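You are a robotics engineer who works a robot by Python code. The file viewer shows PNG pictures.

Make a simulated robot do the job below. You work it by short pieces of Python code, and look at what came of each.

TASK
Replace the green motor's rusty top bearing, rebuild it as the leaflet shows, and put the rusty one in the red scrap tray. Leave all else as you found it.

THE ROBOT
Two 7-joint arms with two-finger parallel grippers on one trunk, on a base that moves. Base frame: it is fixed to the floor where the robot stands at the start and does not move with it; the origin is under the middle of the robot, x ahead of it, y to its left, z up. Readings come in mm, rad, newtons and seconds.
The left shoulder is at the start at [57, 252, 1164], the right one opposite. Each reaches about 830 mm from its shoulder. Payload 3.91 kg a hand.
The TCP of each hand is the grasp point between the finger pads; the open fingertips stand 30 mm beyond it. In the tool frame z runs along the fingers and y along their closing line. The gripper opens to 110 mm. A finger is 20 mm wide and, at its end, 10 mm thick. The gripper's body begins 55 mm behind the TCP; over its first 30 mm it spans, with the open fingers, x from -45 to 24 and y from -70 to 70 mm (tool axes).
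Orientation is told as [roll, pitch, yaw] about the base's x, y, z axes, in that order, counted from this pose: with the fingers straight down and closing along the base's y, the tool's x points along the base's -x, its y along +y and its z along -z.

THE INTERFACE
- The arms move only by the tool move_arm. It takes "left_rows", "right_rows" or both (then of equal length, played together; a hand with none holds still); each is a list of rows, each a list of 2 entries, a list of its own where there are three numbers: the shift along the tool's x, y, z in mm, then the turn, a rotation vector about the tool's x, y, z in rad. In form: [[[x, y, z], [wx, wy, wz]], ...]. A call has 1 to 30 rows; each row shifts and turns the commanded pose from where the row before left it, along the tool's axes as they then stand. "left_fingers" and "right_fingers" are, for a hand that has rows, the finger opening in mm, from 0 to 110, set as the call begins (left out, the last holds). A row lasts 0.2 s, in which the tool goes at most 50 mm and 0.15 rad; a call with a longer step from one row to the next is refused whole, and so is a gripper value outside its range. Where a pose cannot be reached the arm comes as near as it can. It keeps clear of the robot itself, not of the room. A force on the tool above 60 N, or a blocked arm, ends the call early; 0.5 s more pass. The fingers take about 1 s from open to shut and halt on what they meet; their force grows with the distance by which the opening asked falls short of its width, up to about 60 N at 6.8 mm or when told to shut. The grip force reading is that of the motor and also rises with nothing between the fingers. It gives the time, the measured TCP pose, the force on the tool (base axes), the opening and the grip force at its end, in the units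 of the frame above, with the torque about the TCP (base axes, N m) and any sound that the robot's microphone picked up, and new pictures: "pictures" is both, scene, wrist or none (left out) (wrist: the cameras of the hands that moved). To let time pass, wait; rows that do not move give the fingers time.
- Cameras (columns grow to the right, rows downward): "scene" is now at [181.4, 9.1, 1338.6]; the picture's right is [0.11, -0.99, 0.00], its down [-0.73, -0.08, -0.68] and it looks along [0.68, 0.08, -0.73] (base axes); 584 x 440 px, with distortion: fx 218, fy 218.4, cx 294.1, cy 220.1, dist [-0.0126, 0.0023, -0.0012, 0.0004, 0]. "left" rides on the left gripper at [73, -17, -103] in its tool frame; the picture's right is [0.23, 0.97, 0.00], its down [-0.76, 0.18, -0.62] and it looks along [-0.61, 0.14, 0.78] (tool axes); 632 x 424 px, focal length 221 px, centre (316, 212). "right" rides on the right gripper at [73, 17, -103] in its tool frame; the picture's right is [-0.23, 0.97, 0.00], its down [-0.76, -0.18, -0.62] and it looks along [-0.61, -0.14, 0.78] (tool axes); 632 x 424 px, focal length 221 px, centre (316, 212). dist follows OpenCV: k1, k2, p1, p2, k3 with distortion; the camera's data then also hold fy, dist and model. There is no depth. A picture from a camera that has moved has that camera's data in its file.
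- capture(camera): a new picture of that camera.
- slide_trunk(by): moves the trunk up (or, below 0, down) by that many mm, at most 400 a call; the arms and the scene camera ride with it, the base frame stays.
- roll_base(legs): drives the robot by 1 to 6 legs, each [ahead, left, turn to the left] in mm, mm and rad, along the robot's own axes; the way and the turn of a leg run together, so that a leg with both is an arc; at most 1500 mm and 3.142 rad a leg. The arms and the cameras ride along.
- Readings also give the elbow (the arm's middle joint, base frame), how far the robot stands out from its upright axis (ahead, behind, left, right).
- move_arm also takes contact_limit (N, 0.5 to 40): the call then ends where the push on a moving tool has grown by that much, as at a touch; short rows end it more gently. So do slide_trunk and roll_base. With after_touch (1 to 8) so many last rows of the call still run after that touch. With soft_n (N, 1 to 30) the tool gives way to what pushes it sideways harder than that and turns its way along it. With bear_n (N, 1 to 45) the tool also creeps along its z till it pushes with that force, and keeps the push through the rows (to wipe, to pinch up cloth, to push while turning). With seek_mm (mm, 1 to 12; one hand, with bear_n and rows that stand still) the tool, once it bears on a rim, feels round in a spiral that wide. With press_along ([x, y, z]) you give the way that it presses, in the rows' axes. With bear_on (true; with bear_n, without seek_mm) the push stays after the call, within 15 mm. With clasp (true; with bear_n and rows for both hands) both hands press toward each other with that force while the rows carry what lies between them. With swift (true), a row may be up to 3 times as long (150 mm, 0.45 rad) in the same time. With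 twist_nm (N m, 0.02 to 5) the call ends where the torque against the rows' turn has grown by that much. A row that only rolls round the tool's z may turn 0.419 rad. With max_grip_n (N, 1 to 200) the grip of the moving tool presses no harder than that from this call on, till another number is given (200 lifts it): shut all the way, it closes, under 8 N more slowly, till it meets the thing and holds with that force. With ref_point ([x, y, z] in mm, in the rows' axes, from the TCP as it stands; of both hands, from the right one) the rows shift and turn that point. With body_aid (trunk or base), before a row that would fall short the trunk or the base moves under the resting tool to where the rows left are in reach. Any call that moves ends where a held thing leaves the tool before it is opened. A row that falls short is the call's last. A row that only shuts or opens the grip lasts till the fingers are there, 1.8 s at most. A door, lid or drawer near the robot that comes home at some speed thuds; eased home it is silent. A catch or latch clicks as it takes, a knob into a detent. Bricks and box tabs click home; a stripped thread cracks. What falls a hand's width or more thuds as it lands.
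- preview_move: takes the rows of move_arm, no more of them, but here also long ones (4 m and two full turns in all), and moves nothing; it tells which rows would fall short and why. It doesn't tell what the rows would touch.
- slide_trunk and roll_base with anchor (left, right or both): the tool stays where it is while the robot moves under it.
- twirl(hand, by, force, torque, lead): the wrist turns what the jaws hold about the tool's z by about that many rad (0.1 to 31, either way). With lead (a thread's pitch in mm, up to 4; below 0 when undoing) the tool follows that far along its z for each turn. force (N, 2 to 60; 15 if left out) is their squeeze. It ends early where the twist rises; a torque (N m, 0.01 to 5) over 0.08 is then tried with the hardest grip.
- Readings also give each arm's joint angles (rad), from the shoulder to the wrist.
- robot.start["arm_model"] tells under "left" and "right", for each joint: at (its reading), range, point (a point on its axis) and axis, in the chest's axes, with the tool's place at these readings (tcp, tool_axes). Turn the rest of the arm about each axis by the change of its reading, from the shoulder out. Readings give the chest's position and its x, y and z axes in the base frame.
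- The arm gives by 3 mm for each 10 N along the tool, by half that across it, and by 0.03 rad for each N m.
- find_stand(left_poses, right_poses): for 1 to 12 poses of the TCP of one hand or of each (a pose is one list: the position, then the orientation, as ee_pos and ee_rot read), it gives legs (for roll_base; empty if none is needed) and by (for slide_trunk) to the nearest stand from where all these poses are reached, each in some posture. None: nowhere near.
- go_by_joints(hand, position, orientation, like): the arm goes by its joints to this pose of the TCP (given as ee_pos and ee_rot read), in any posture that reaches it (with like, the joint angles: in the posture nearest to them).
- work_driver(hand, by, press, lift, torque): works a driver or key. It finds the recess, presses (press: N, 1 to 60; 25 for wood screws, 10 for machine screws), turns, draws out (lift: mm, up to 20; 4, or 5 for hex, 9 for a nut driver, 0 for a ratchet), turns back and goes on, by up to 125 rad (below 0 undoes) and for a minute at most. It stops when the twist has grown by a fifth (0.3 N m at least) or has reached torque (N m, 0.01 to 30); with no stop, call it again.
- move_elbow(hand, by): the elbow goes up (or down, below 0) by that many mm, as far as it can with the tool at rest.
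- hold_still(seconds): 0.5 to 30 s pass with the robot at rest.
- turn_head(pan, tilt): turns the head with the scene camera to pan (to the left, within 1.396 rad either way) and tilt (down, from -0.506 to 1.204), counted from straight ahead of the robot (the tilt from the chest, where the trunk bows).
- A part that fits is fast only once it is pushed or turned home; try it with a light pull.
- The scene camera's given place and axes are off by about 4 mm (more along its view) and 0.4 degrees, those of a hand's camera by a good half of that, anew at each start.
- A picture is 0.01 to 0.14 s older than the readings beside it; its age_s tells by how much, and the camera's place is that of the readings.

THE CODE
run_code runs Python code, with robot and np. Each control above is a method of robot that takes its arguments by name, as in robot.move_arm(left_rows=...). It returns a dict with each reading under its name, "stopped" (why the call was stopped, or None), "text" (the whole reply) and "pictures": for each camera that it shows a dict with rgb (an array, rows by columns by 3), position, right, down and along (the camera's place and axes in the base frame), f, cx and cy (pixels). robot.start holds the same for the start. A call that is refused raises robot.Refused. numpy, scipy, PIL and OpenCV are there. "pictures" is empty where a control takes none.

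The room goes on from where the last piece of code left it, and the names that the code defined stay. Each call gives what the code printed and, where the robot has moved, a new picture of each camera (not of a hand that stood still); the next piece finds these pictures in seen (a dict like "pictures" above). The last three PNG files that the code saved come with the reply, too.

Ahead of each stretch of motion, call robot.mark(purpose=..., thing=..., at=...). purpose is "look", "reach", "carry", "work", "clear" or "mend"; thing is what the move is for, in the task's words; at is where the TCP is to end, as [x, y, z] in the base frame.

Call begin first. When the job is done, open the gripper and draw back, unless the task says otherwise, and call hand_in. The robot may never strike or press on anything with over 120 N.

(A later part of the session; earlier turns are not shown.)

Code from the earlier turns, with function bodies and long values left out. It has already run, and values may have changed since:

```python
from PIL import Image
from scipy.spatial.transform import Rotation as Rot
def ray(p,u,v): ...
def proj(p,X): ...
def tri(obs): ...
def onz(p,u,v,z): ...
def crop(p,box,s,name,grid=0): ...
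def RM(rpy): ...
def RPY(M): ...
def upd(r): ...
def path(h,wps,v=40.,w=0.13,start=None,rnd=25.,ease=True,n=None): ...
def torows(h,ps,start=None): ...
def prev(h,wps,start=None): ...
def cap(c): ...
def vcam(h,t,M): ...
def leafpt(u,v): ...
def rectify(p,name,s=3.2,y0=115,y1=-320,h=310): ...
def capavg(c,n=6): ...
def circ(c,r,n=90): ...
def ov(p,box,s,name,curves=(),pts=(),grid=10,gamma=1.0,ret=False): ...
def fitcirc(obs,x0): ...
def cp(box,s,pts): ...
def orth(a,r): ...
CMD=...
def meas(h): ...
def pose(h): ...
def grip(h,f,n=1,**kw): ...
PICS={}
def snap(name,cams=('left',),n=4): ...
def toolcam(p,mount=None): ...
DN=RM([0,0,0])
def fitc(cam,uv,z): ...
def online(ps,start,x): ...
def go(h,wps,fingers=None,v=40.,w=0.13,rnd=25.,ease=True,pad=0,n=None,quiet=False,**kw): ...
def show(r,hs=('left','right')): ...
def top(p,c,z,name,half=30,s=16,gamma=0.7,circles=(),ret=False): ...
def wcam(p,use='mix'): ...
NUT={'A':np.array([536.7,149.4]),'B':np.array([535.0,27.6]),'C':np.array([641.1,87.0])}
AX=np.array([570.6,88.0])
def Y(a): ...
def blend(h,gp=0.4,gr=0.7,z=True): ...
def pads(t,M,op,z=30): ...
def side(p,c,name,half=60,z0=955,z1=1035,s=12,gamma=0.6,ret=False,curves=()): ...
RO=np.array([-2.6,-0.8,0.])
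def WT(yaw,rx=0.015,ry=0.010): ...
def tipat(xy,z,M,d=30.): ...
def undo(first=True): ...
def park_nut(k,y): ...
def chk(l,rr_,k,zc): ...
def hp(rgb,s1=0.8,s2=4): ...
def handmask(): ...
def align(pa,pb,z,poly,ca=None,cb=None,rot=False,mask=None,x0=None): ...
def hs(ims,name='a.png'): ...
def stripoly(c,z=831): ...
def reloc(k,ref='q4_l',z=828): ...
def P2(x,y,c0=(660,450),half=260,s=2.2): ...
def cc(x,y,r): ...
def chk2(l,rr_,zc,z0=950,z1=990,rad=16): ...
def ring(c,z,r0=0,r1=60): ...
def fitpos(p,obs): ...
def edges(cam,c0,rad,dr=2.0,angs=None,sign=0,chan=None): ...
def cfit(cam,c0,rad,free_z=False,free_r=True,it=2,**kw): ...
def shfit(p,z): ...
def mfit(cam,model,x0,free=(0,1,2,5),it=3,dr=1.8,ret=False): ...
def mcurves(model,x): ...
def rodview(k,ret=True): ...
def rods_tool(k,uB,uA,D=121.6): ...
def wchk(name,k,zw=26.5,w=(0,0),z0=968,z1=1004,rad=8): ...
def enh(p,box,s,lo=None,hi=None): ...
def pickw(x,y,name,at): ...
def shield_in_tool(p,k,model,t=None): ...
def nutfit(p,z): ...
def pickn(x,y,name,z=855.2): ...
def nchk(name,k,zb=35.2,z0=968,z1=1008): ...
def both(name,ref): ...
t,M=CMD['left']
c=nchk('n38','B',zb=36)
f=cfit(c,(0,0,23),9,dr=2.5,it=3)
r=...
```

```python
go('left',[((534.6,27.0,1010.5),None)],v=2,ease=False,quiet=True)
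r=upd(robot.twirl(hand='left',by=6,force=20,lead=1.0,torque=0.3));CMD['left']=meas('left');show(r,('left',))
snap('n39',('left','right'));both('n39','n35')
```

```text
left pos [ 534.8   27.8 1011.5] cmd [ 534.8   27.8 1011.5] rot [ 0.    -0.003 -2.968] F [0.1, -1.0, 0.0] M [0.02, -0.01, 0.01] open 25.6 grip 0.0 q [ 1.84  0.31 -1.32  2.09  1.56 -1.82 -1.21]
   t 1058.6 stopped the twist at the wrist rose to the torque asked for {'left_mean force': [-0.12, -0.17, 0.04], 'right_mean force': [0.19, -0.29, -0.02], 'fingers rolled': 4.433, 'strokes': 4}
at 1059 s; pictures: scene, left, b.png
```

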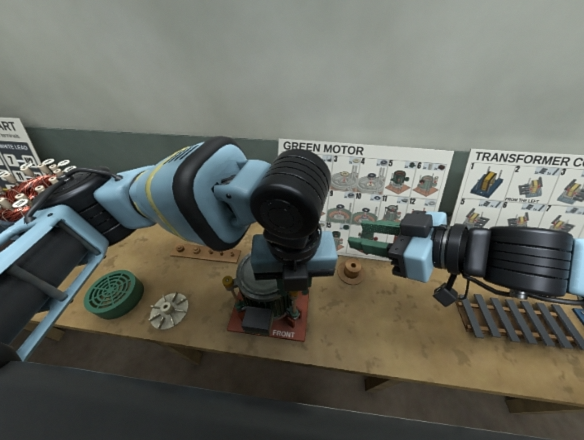

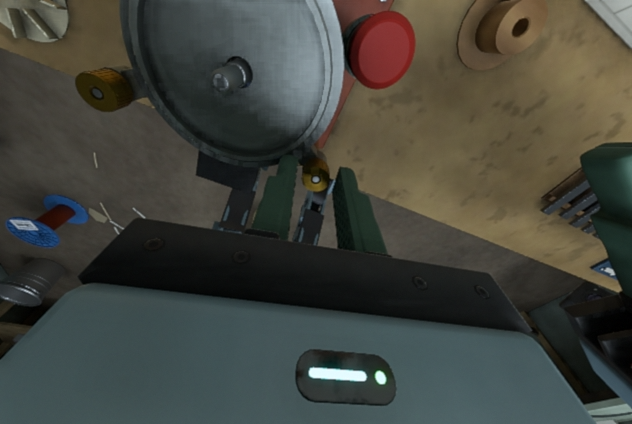

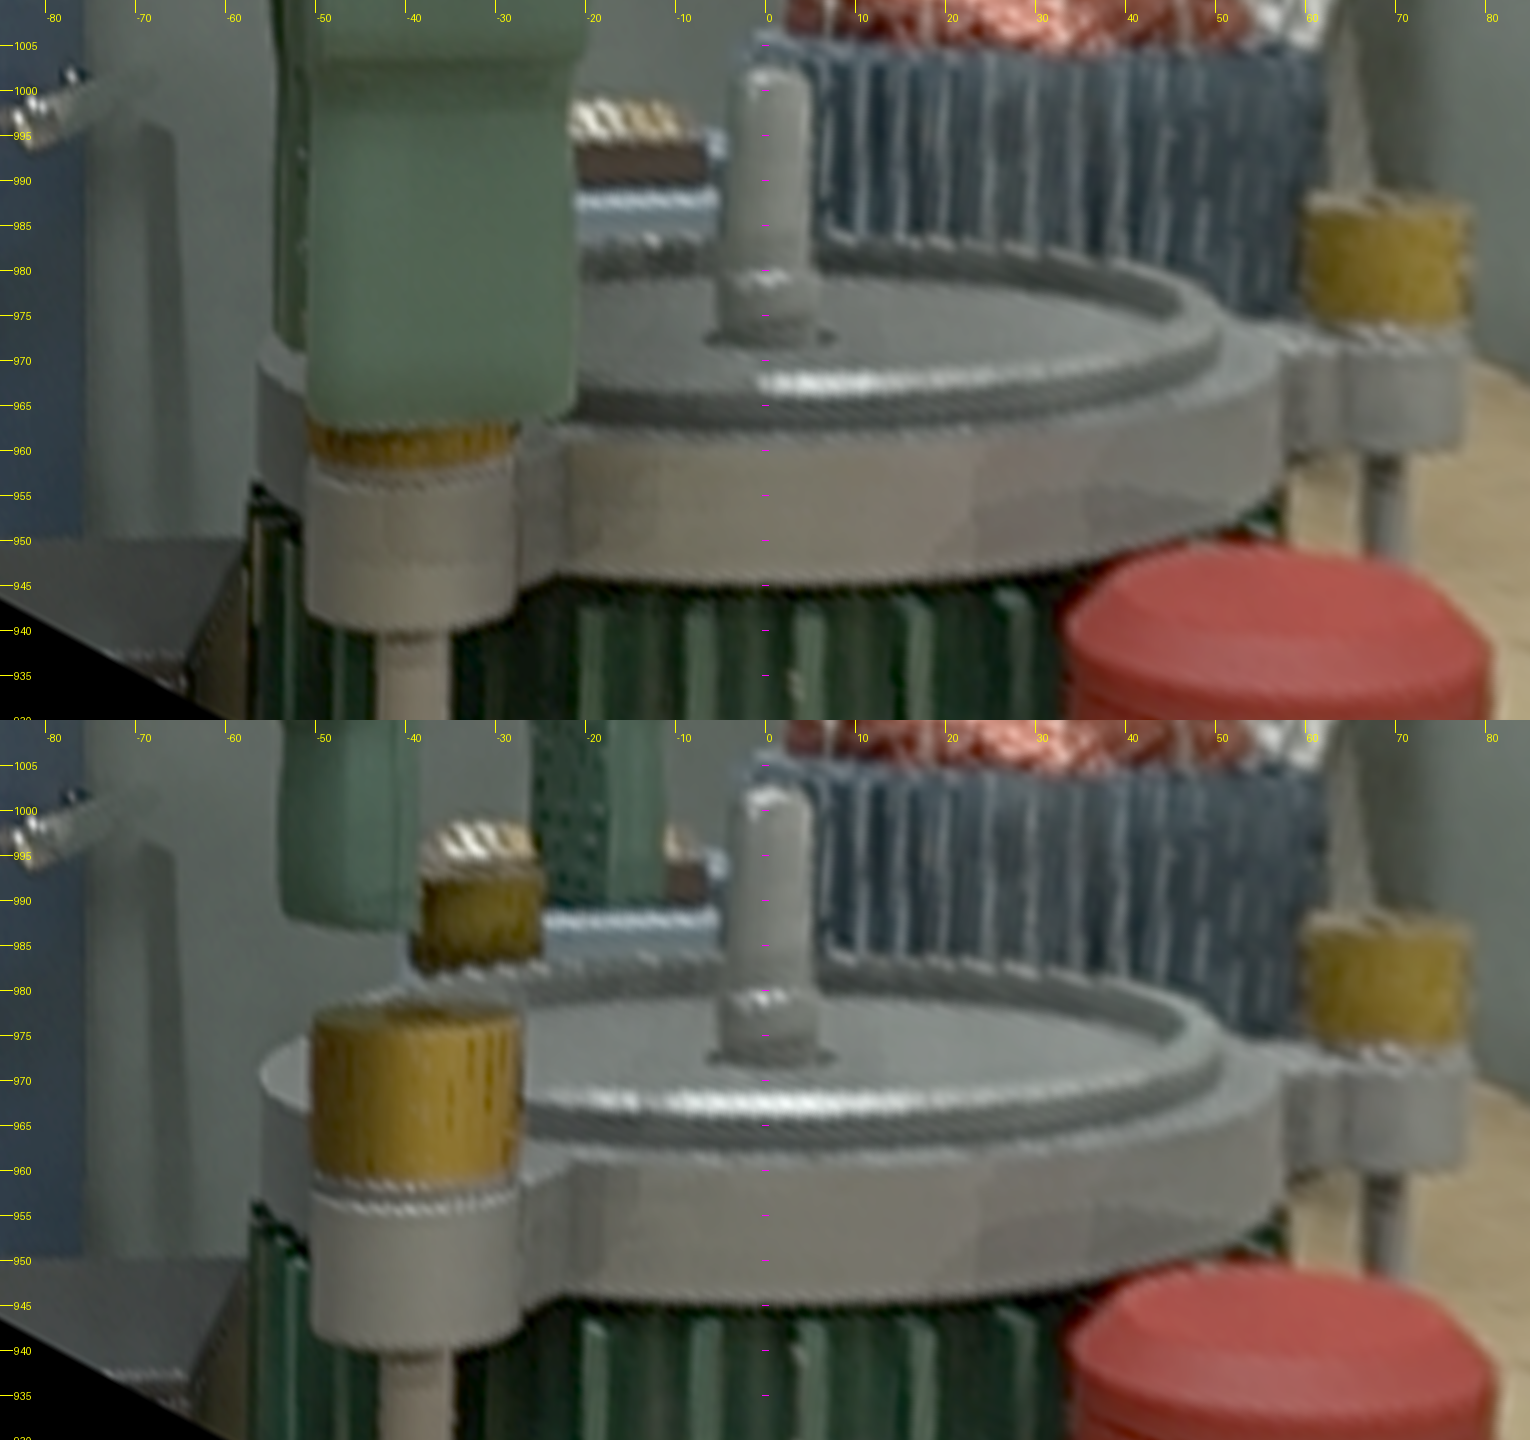

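```python
robot.mark(purpose='reach',thing='thumb nut',at=[640.3,86.7,1010.8])
t,M=CMD['left']
go('left',[(t+[0,0,12],None)],v=12,ease=False,quiet=True)
r=go('left',[((536,28,1048),Y(-2.8)),((640.2,86.6,1048),Y(-1.2)),((640.2,86.6,1020),Y(-1.2))],v=30,w=0.145,rnd=12,fingers=28.8)
c=nchk('n40','C',zb=45.0);print(cfit(c,(0,0,32),9,dr=2.5,it=3),cfit(c,(0,0,32),3,dr=2.0,it=3))
```

```text
left pos [ 638.4   87.1 1020.3] cmd [ 640.2   86.6 1020. ] rot [ 0.002  0.001 -1.201] F [-0.6, 0.2, 0.9] M [-0.02, 0.0, -0.02] open 29.0 grip 0.0 q [ 2.03  0.48 -1.5   1.84  1.64 -1.65  0.16]
   t 1062.7 stopped None {}
(array([-0.74,  1.68, 32.  ]), np.float64(9.09), 0.1, 60) (array([-0.62,  1.72, 32.  ]), np.float64(2.08), 0.05, 60)
at 1063 s; pictures: scene, left, a.png
```

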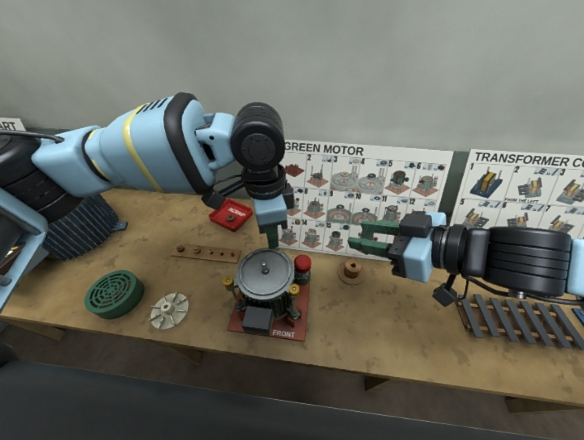

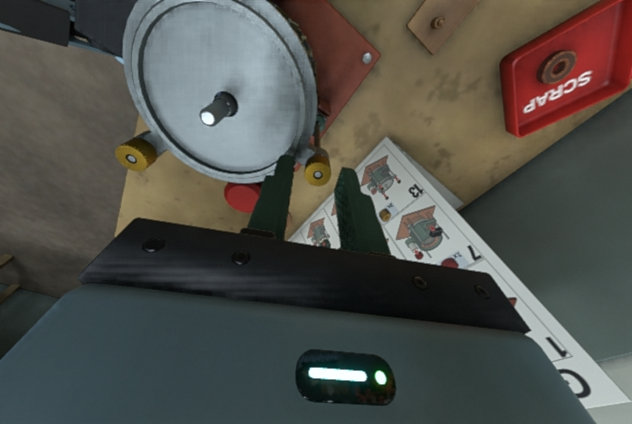

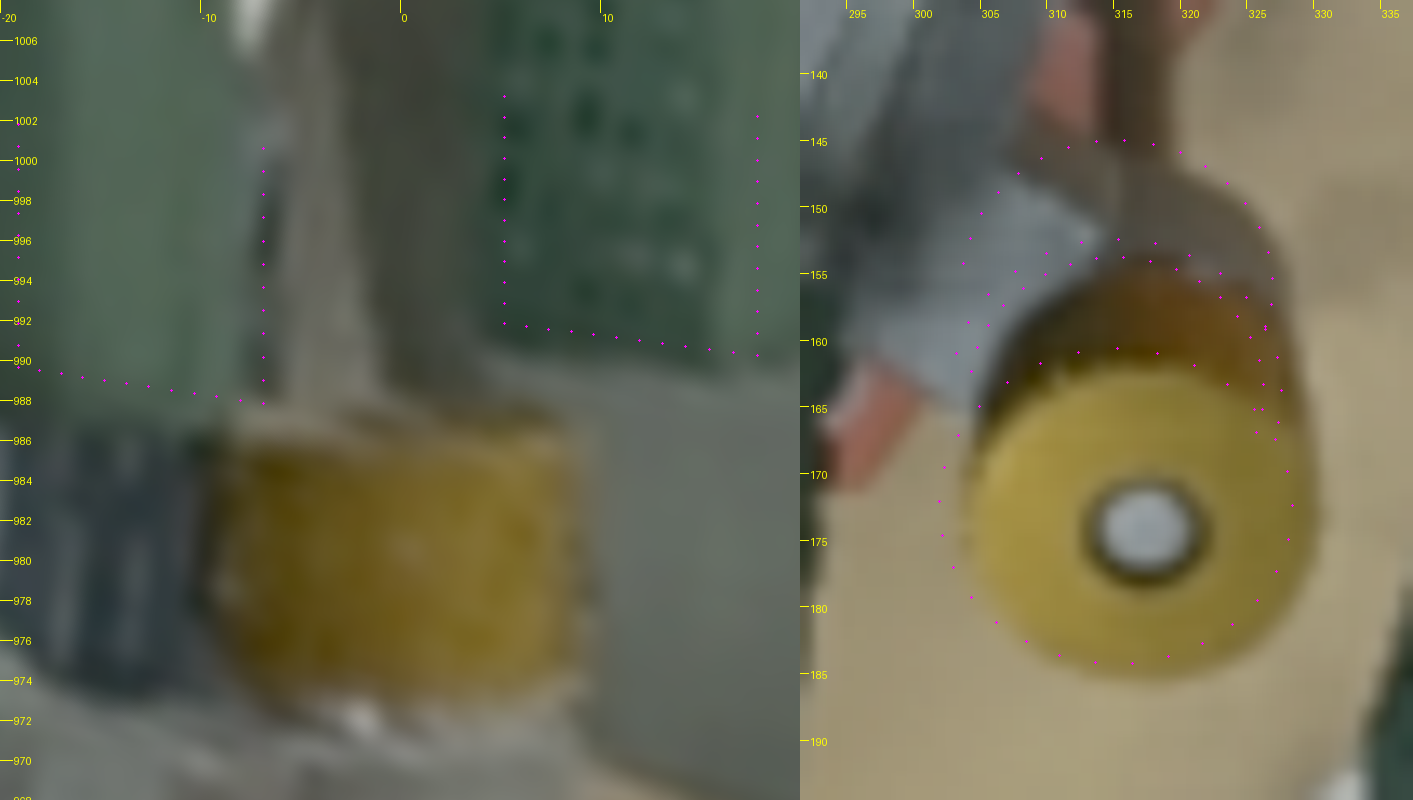

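```python
r=go('left',[((641.0,86.6,1017),None),((641.0,86.6,1010.8),None)],v=3.5,rnd=1,contact_limit=3)
c=nchk('n41','C',zb=36)
robot.mark(purpose='work',thing='thumb nut',at=[640.4,86.7,1010.5])
f=cfit(c,(0,0,22.8),9,dr=2.5,it=3);print(f)
if np.hypot(*f[0][:2])<1.5:
    r=upd(robot.twirl(hand='left',by=6,force=20,lead=1.0,torque=0.3));CMD['left']=meas('left');show(r,('left',))
    snap('n42',('left','right'));both('n42','n35')
```

```text
left pos [ 642.8   85.7 1011.4] cmd [ 641.    86.6 1010.8] rot [ 0.001  0.001 -1.203] F [-0.5, -0.2, 0.1] M [-0.04, 0.03, 0.0] open 29.0 grip 0.1 q [ 2.02  0.48 -1.51  1.83  1.62 -1.64  0.15]
   t 1064.2 stopped None {}
(array([ 0.22,  0.83, 22.8 ]), np.float64(9.09), 0.1, 60)
left pos [ 642.8   85.5 1011.7] cmd [ 642.8   85.5 1011.7] rot [ 0.005 -0.001 -0.872] F [-0.1, -0.3, -0.1] M [0.0, -0.01, -0.01] open 27.5 grip 0.1 q [ 1.83  0.45 -1.28  1.83  1.49 -1.82  0.48]
   t 1094.2 stopped the twist at the wrist rose to the torque asked for {'left_mean force': [0.08, 0.3, 0.25], 'right_mean force': [0.08, -0.07, -0.03], 'fingers rolled': 2.112, 'strokes': 4}
at 1094 s; pictures: scene, left, a.png, b.png
```

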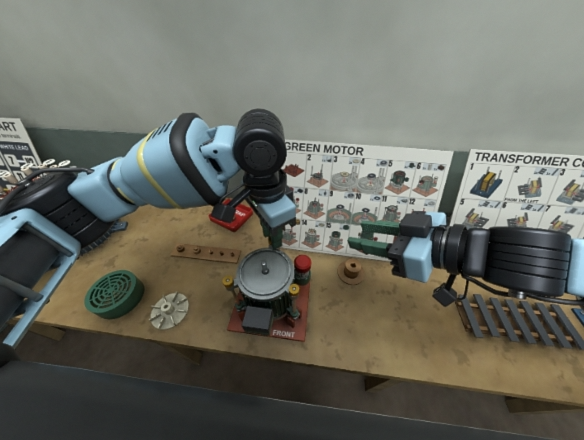

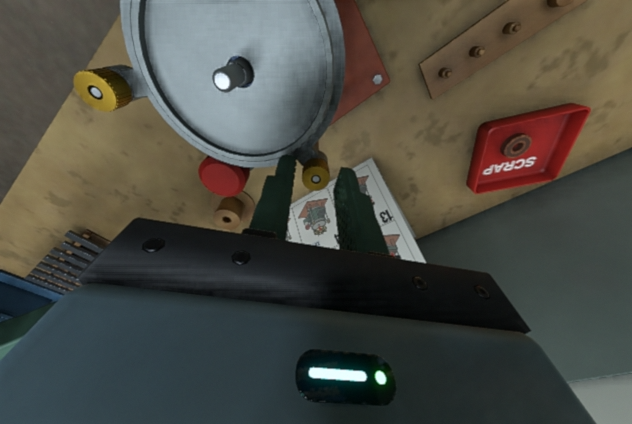

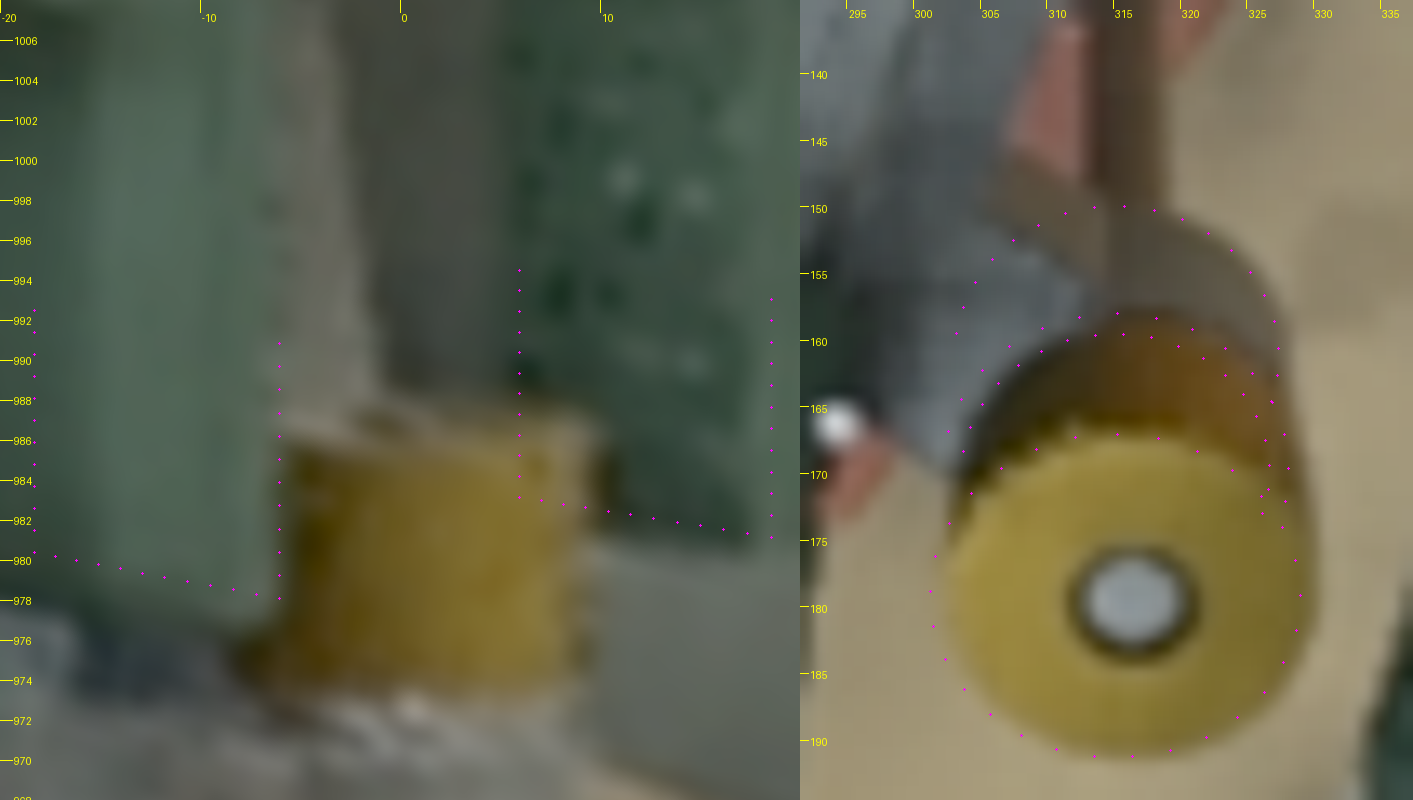

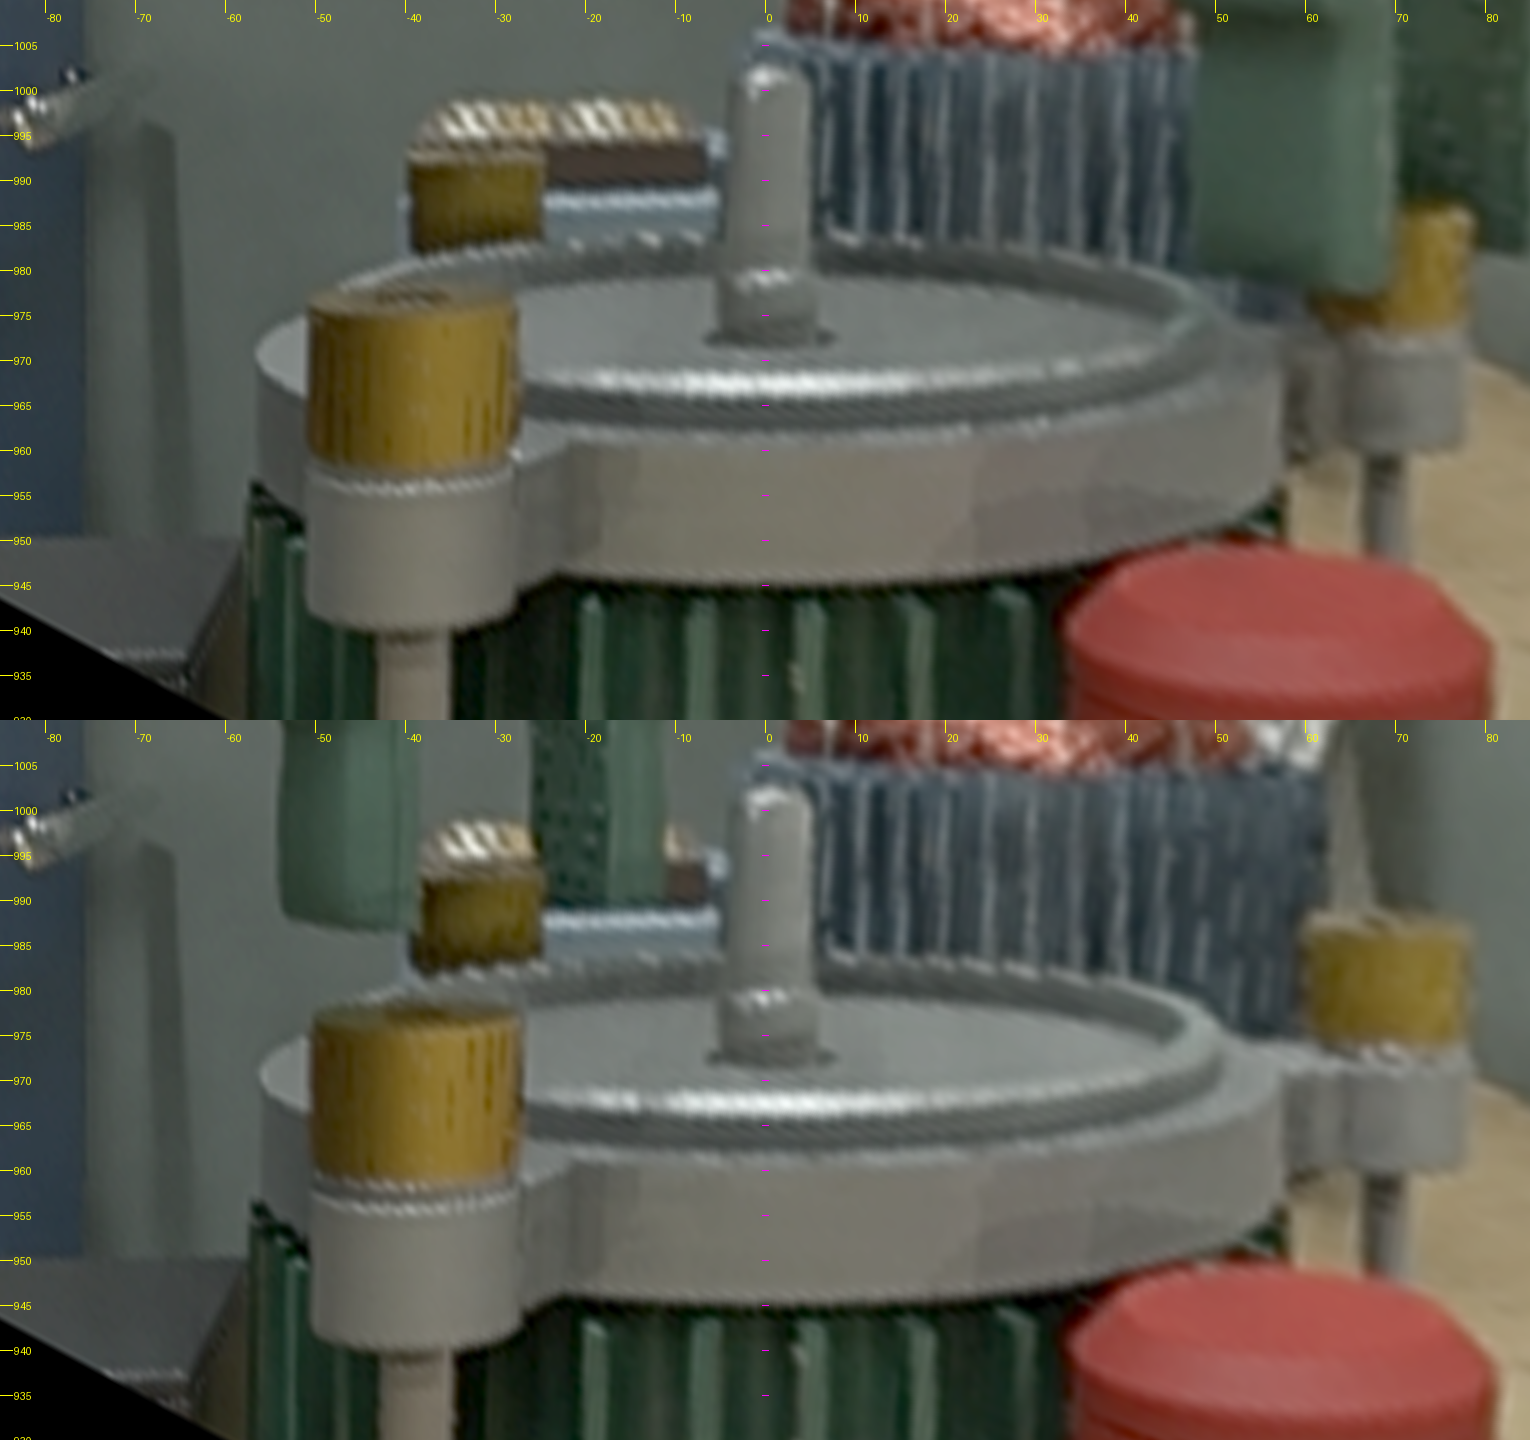

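```python
robot.mark(purpose='reach',thing='fan',at=[525,330,863.4])
t,M=CMD['left']
go('left',[(t+[0,0,12],None)],v=12,ease=False,quiet=True)
r=go('left',[((640,95,1048),Y(-0.8)),((580,240,1045),Y(-0.3)),((524.8,329.8,950),DN),((524.8,329.8,880),DN)],v=42,w=0.145,rnd=25,fingers=34)
l=snap('g0')
for k in ['f1_l','f2_l','f3_l','f4_l','c1_l','c2_l','c3_l','c4_l']: print(k,PICS[k]['meas'][0],PICS[k]['cmd'][0].round(1),PICS[k]['open'],Rot.from_matrix(DN.T@PICS[k]['meas'][1]).as_rotvec().round(3))
c=toolcam(l);print(cfit(c,(0,0,37.6),11,dr=3,it=3,angs=np.arange(80,281,5)),cfit(c,(0,0,37.6),5,sign=1,dr=2.5,it=3))
hs([ov(toolcam(PICS[k]),(260,100,370,220),5.5,None,gamma=0.8,ret=True,curves=[circ((0,0,z),11,30),circ((0,0,z),5,14)],grid=10) for k,z in(('g0_l',37.6),('f2_l',21),('f3_l',21))])
```

```text
left pos [519.8 329.9 879.3] cmd [524.8 329.8 880. ] rot [ 0.001 -0.002  0.005] F [0.1, 0.2, 1.0] M [-0.02, 0.0, 0.02] open 33.4 grip 0.0 q [ 1.58  1.34 -1.49  2.32  1.28 -1.4   1.  ]
   t 1097.4 stopped None {}
f1_l [ 568.8   86.2 1046.1] [ 569.5   87.5 1045. ] 42.2 [-0.005  0.    -0.004]
f2_l [ 570.4   87.7 1027.4] [ 570.4   88.  1026. ] 20.6 [-0.005  0.    -0.004]
f3_l [ 569.9   88.3 1042.8] [ 570.4   88.  1044. ] 20.6 [-0.005  0.    -0.004]
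f4_l [525.2 329.5 863.4] [525.  330.  863.4] 20.6 [-0.005  0.    -0.004]
c1_l [ 568.9   86.2 1061.2] [ 569.   85. 1062.] 110.0 [-0.     0.004  0.002]
c2_l [ 570.5   88.2 1022.5] [ 570.    87.1 1021. ] 107.2 [-0.002  0.001  0.001]
c3_l [ 570.2   87.1 1037. ] [ 570.    87.5 1036. ] 107.1 [-0.002  0.001  0.003]
c4_l [541.3 469.6 868.6] [541.3 469.6 868.6] 107.1 [-0.002  0.001  0.001]
(array([ 3.73,  1.17, 37.6 ]), np.float64(13.55), 0.77, 41) (array([-3.62, -0.68, 37.6 ]), np.float64(3.92), 0.36, 60)
at 1097 s; pictures: scene, left, a.png
```

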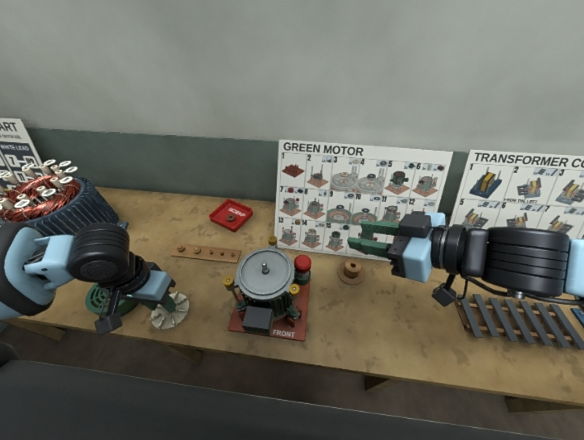

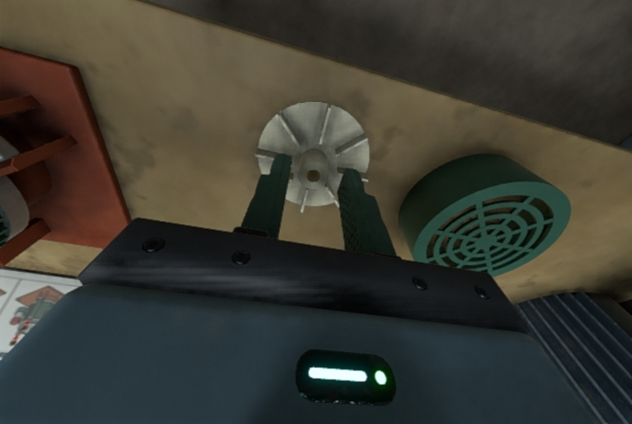

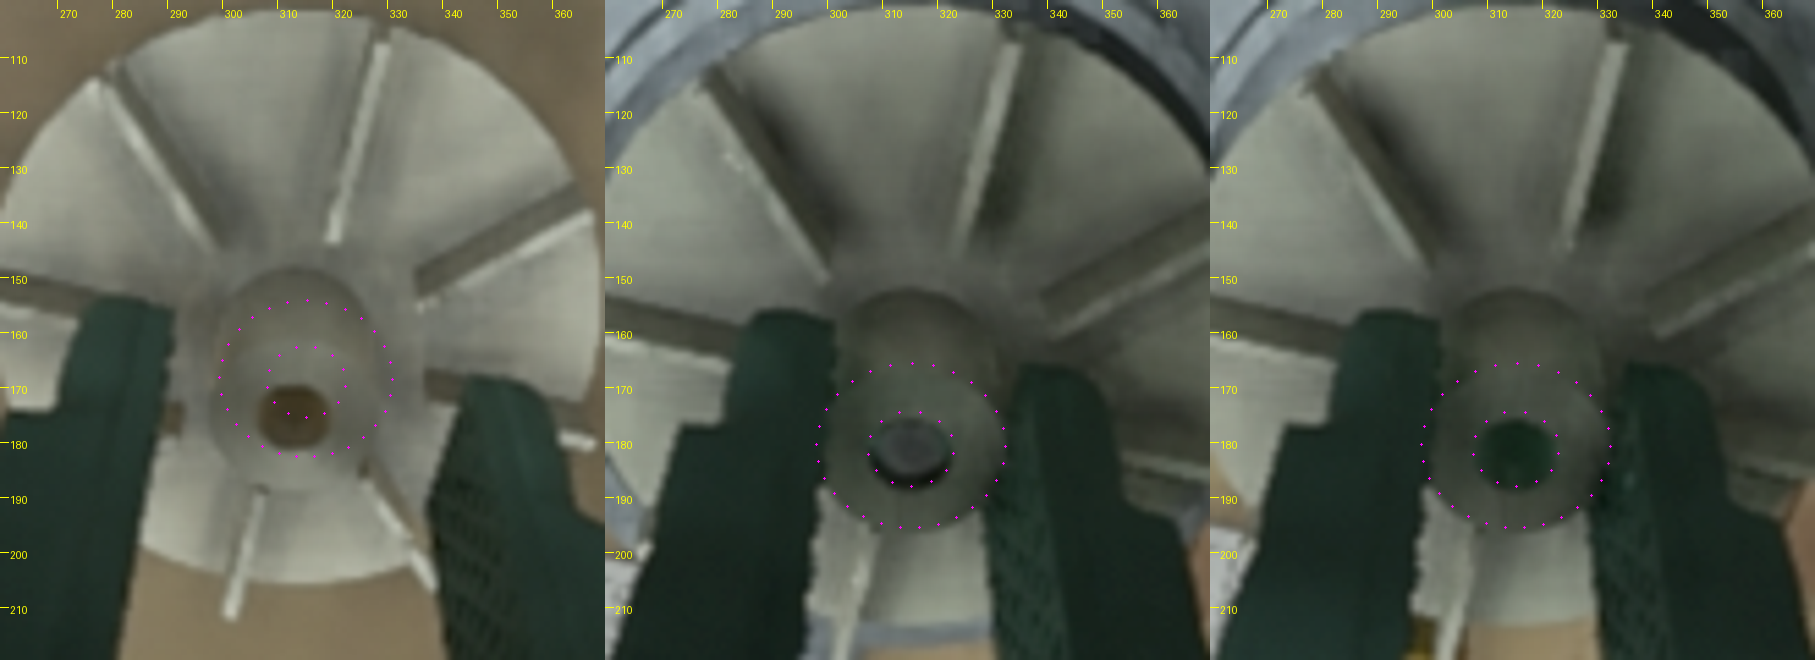

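```python
c=toolcam(PICS['g0_l']);f=cfit(c,(-4.6,-0.6,37),4.8,sign=1,dr=1.5,it=3);print(f, cfit(toolcam(PICS['f3_l']),(0,0,21),4.8,sign=1,dr=1.5,it=3),cfit(toolcam(PICS['f4_l']),(0,0,21),4.8,sign=1,dr=1.5,it=3))
t,M=CMD['left'];CMD['left']=(t+[-3.5,0,0],M)
x=CMD['left'][0][0]-f[0][0]*0.9;y=t[1]+f[0][1]*0.9
r=go('left',[((x,y,875),DN),((x,y,863.6),DN)],v=4,rnd=1.5,contact_limit=3)
l=snap('g1');c=toolcam(l);print(cfit(c,(0,0,21),4.8,sign=1,dr=2,it=3))
hs([ov(toolcam(PICS[k]),(260,100,370,220),7,None,gamma=0.8,ret=True,curves=[circ((0,0,z),11,30),circ((0,0,z),5,14)],grid=10) for k,z in(('g1_l',21),('f4_l',21))])
```

```text
(array([-5.1 , -0.47, 37.  ]), np.float64(4.84), 0.05, 60) (array([-0.91,  0.16, 21.  ]), np.float64(4.82), 0.05, 60) (array([-0.93,  0.15, 21.  ]), np.float64(4.79), 0.15, 60)
left pos [525.6 328.7 862.9] cmd [525.9 329.4 863.6] rot [ 0.001 -0.002  0.005] F [-0.4, -0.1, -0.2] M [0.0, 0.0, -0.01] open 33.4 grip 0.1 q [ 1.54  1.31 -1.51  2.29  1.25 -1.37  1.  ]
   t 1099.3 stopped None {}
(array([-0.18,  0.53, 21.  ]), np.float64(4.87), 0.05, 60)
at 1099 s; pictures: scene, left, a.png
```

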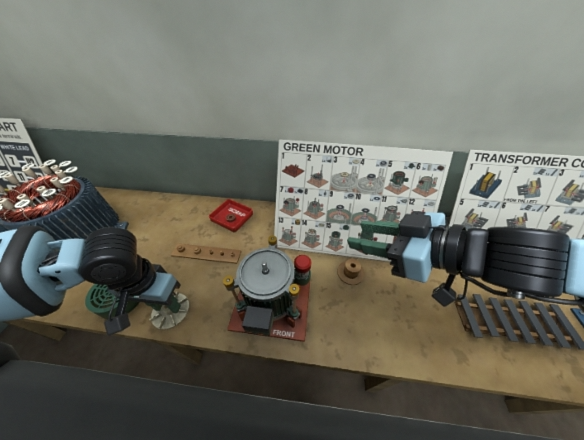

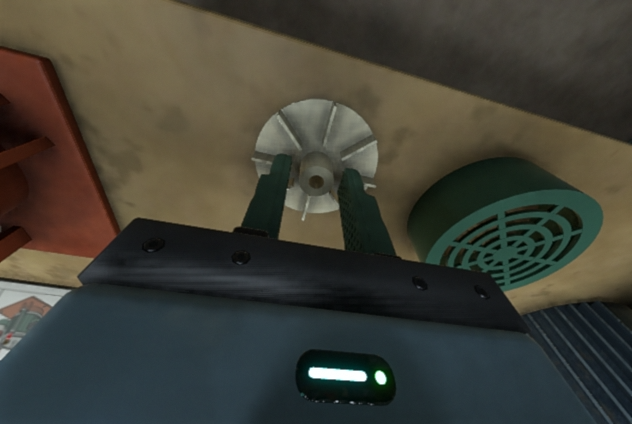

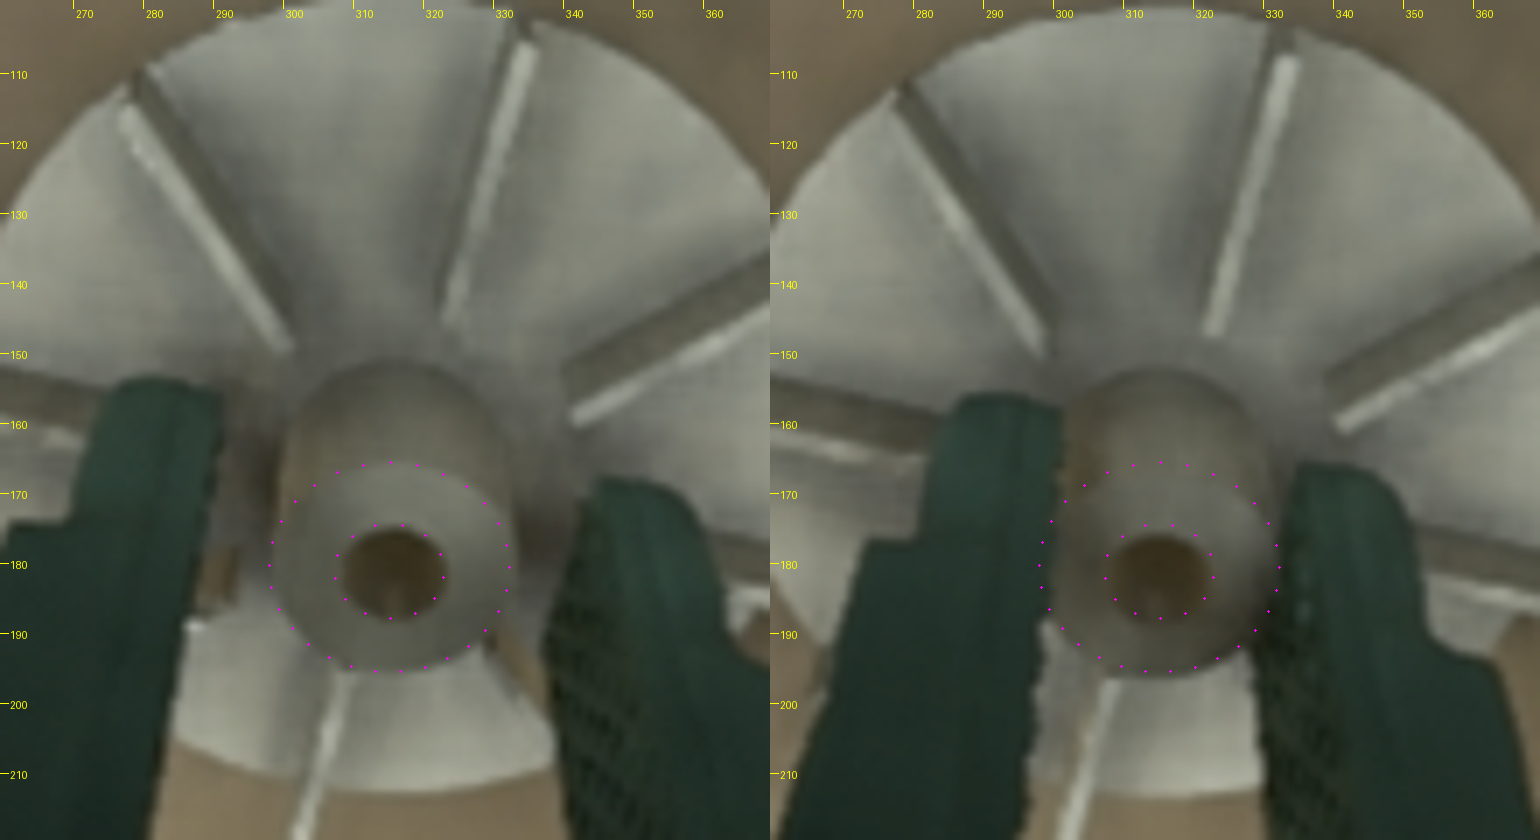

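```python
grip('left',0,max_grip_n=50)
l=snap('g2');print(cfit(toolcam(l),(0,0,21),4.8,sign=1,dr=2,it=3))
robot.mark(purpose='carry',thing='fan',at=[570.4,88,1026])
t,M=CMD['left']
go('left',[(t+[0,0,10],None)],v=7,ease=False,quiet=True)
r=go('left',[((527,325,960),None),((545,240,1072),None),((570.2,87.8,1072),None),((570.2,87.8,1050),None)],v=36,rnd=22)
def fchk(name):
    l,rr_=snap(name,('left','right'));t,M=CMD['left'];c=toolcam(l)
    a=side(rr_,AX+RO[:2],None,half=50,z0=965,z1=1040,s=10,ret=True)
    b=ov(c,(290,140,340,200),12.5,None,gamma=0.7,ret=True,curves=[circ((0,0,21),4.8,20)],grid=5)
    hs([a,b]);return c
c=fchk('g3')
a=side(PICS['f3_r'],AX+RO[:2],None,half=50,z0=965,z1=1040,s=9,ret=True);b=side(PICS['f2_r'],AX+RO[:2],None,half=50,z0=965,z1=1040,s=9,ret=True);hs([a,b],'b.png')
```

```text
left pos [525.7 328.7 862.9] cmd [525.9 329.4 863.6] rot [ 0.001 -0.002  0.005] F [0.6, 0.0, -0.2] M [0.02, -0.01, 0.02] open 20.8 grip 47.4 q [ 1.54  1.31 -1.51  2.29  1.25 -1.37  1.  ]
   t 1100.3 stopped None {'left_mean force': [0.01, 0.14, 0.09], 'right_mean force': [0.21, 0.13, -0.12]}
(array([-0.31,  0.27, 21.  ]), np.float64(4.82), 0.15, 60)
left pos [ 571.2   86.6 1049.5] cmd [ 570.2   87.8 1050. ] rot [ 0.001 -0.002  0.005] F [0.3, 0.2, 0.2] M [0.01, 0.01, 0.0] open 20.8 grip 48.0 q [ 2.03  0.52 -1.37  2.07  1.7  -1.74  1.58]
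   t 1104.0 stopped None {}
at 1104 s; pictures: scene, left, a.png, b.png
```

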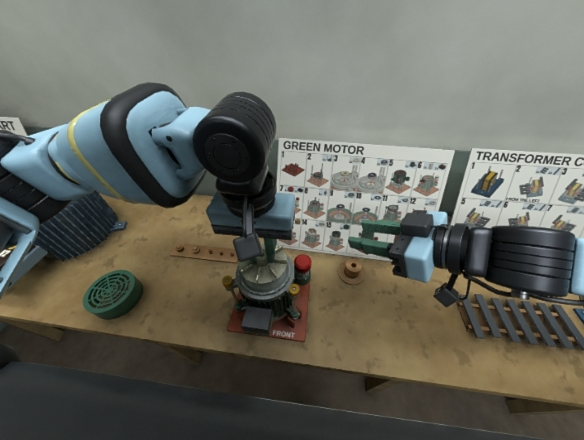

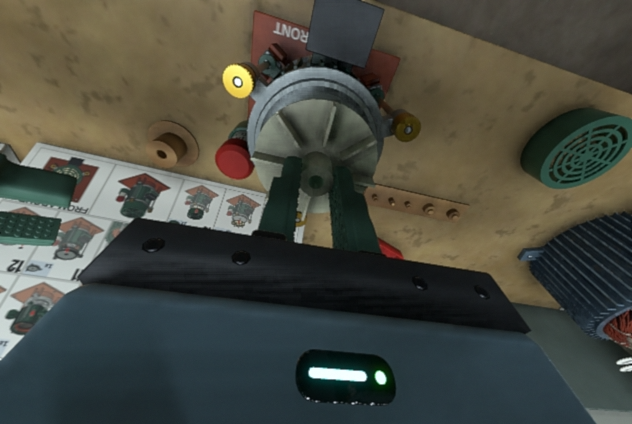

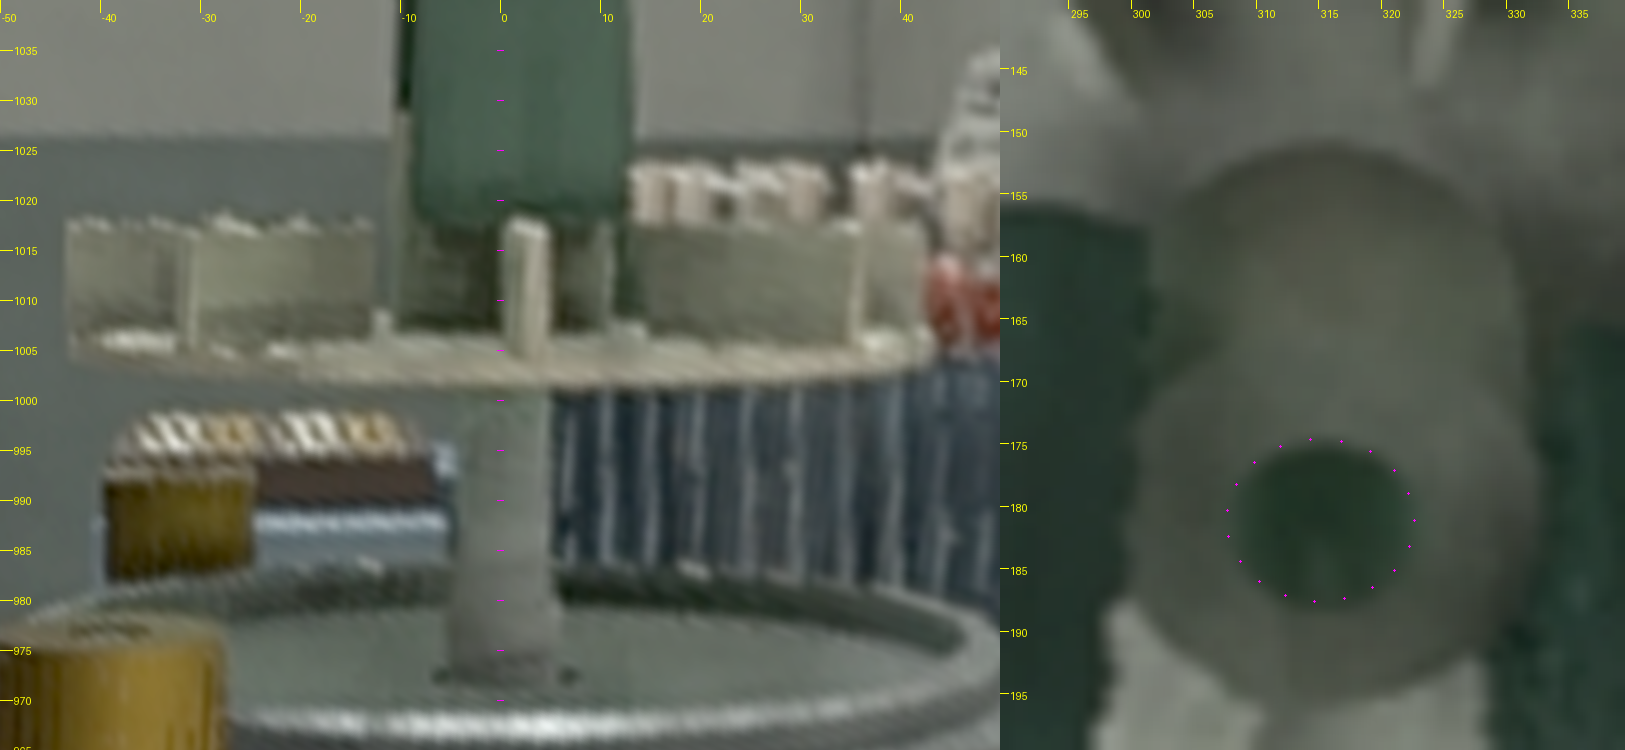

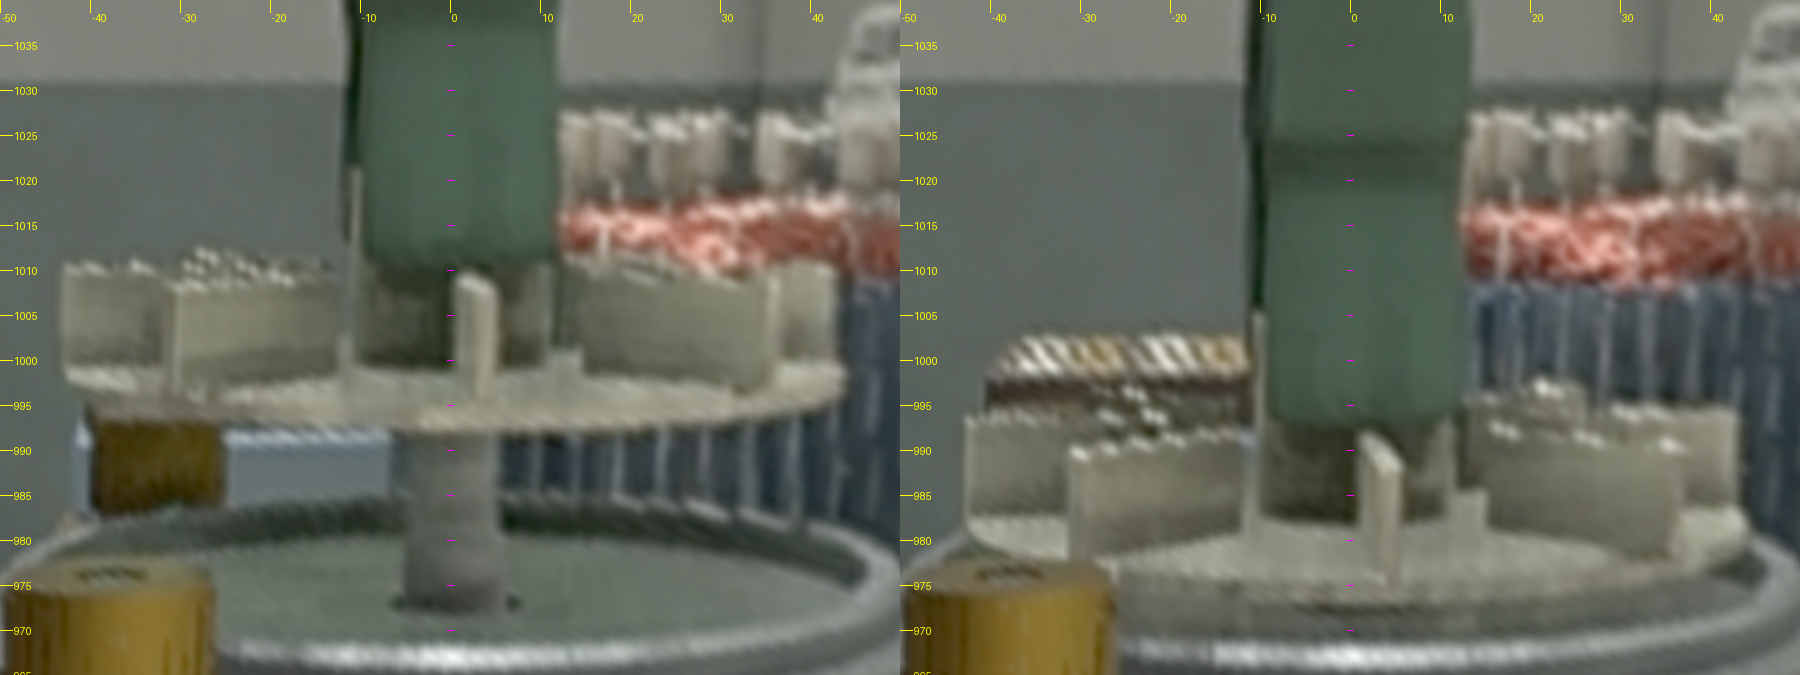

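```python
def nuts_tool(k):
    p=PICS[k];c=toolcam(p);t,M=p['meas'];out=[]
    for n,chan,an in(('B',(1,1,-2),np.arange(150,400,6)),('A',(1,1,-2),np.arange(60,200,6))):
        X=M.T@(np.array([*NUT[n],988])-t);f=cfit(c,X,9.1,free_r=False,dr=2.5,it=3,angs=an,chan=chan,sign=-1);out.append(proj(c,f[0])[0])
    return rods_tool(k,*out),out
for k in('g3_l','f3_l','f2_l'):print(k,nuts_tool(k))
MF=[((0,0,0),56,np.arange(-45,46,3),-1),((0,0,-5),50,np.arange(-45,46,3),0)]
for k in('g3_l','f3_l','f2_l'):print(k,shield_in_tool(PICS[k],'A',MF)[:3])
hs([ov(PICS[k],(210,40,430,200),4.3,None,gamma=0.8,ret=True) for k in('g3_l','f3_l')])
```

```text
g3_l ((array([ 0.98, -0.42, 61.9 ]), np.float64(0.0183), array([ 37.19, -60.56,  61.9 ]), array([34.97, 61.01, 61.9 ])), [array([236.8148,  81.3064]), array([407.6527, 128.3051])])
f3_l ((array([-0.69, -0.8 , 55.34]), np.float64(0.0143), array([ 35.28, -61.09,  55.34]), array([33.54, 60.5 , 55.34])), [array([232.9985,  86.2038]), array([409.016 , 133.1663])])
f2_l ((array([ 0.07, -0.78, 37.96]), np.float64(0.0121), array([ 35.9 , -61.15,  37.96]), array([34.43, 60.44, 37.96])), [array([223.8473,  90.4995]), array([418.4328, 141.1023])])
g3_l (array([ 0.77  ,  0.03  , 75.85  ,  0.001 ,  0.002 ,  0.0407]), 0.24, 62)
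f3_l (array([-0.44  , -0.45  , 69.87  ,  0.005 , -0.    , -0.0942]), 0.19, 62)
f2_l (array([-0.04  , -0.81  , 52.99  ,  0.005 , -0.    , -0.0022]), 0.35, 62)
at 1104 s; pictures: a.png
```

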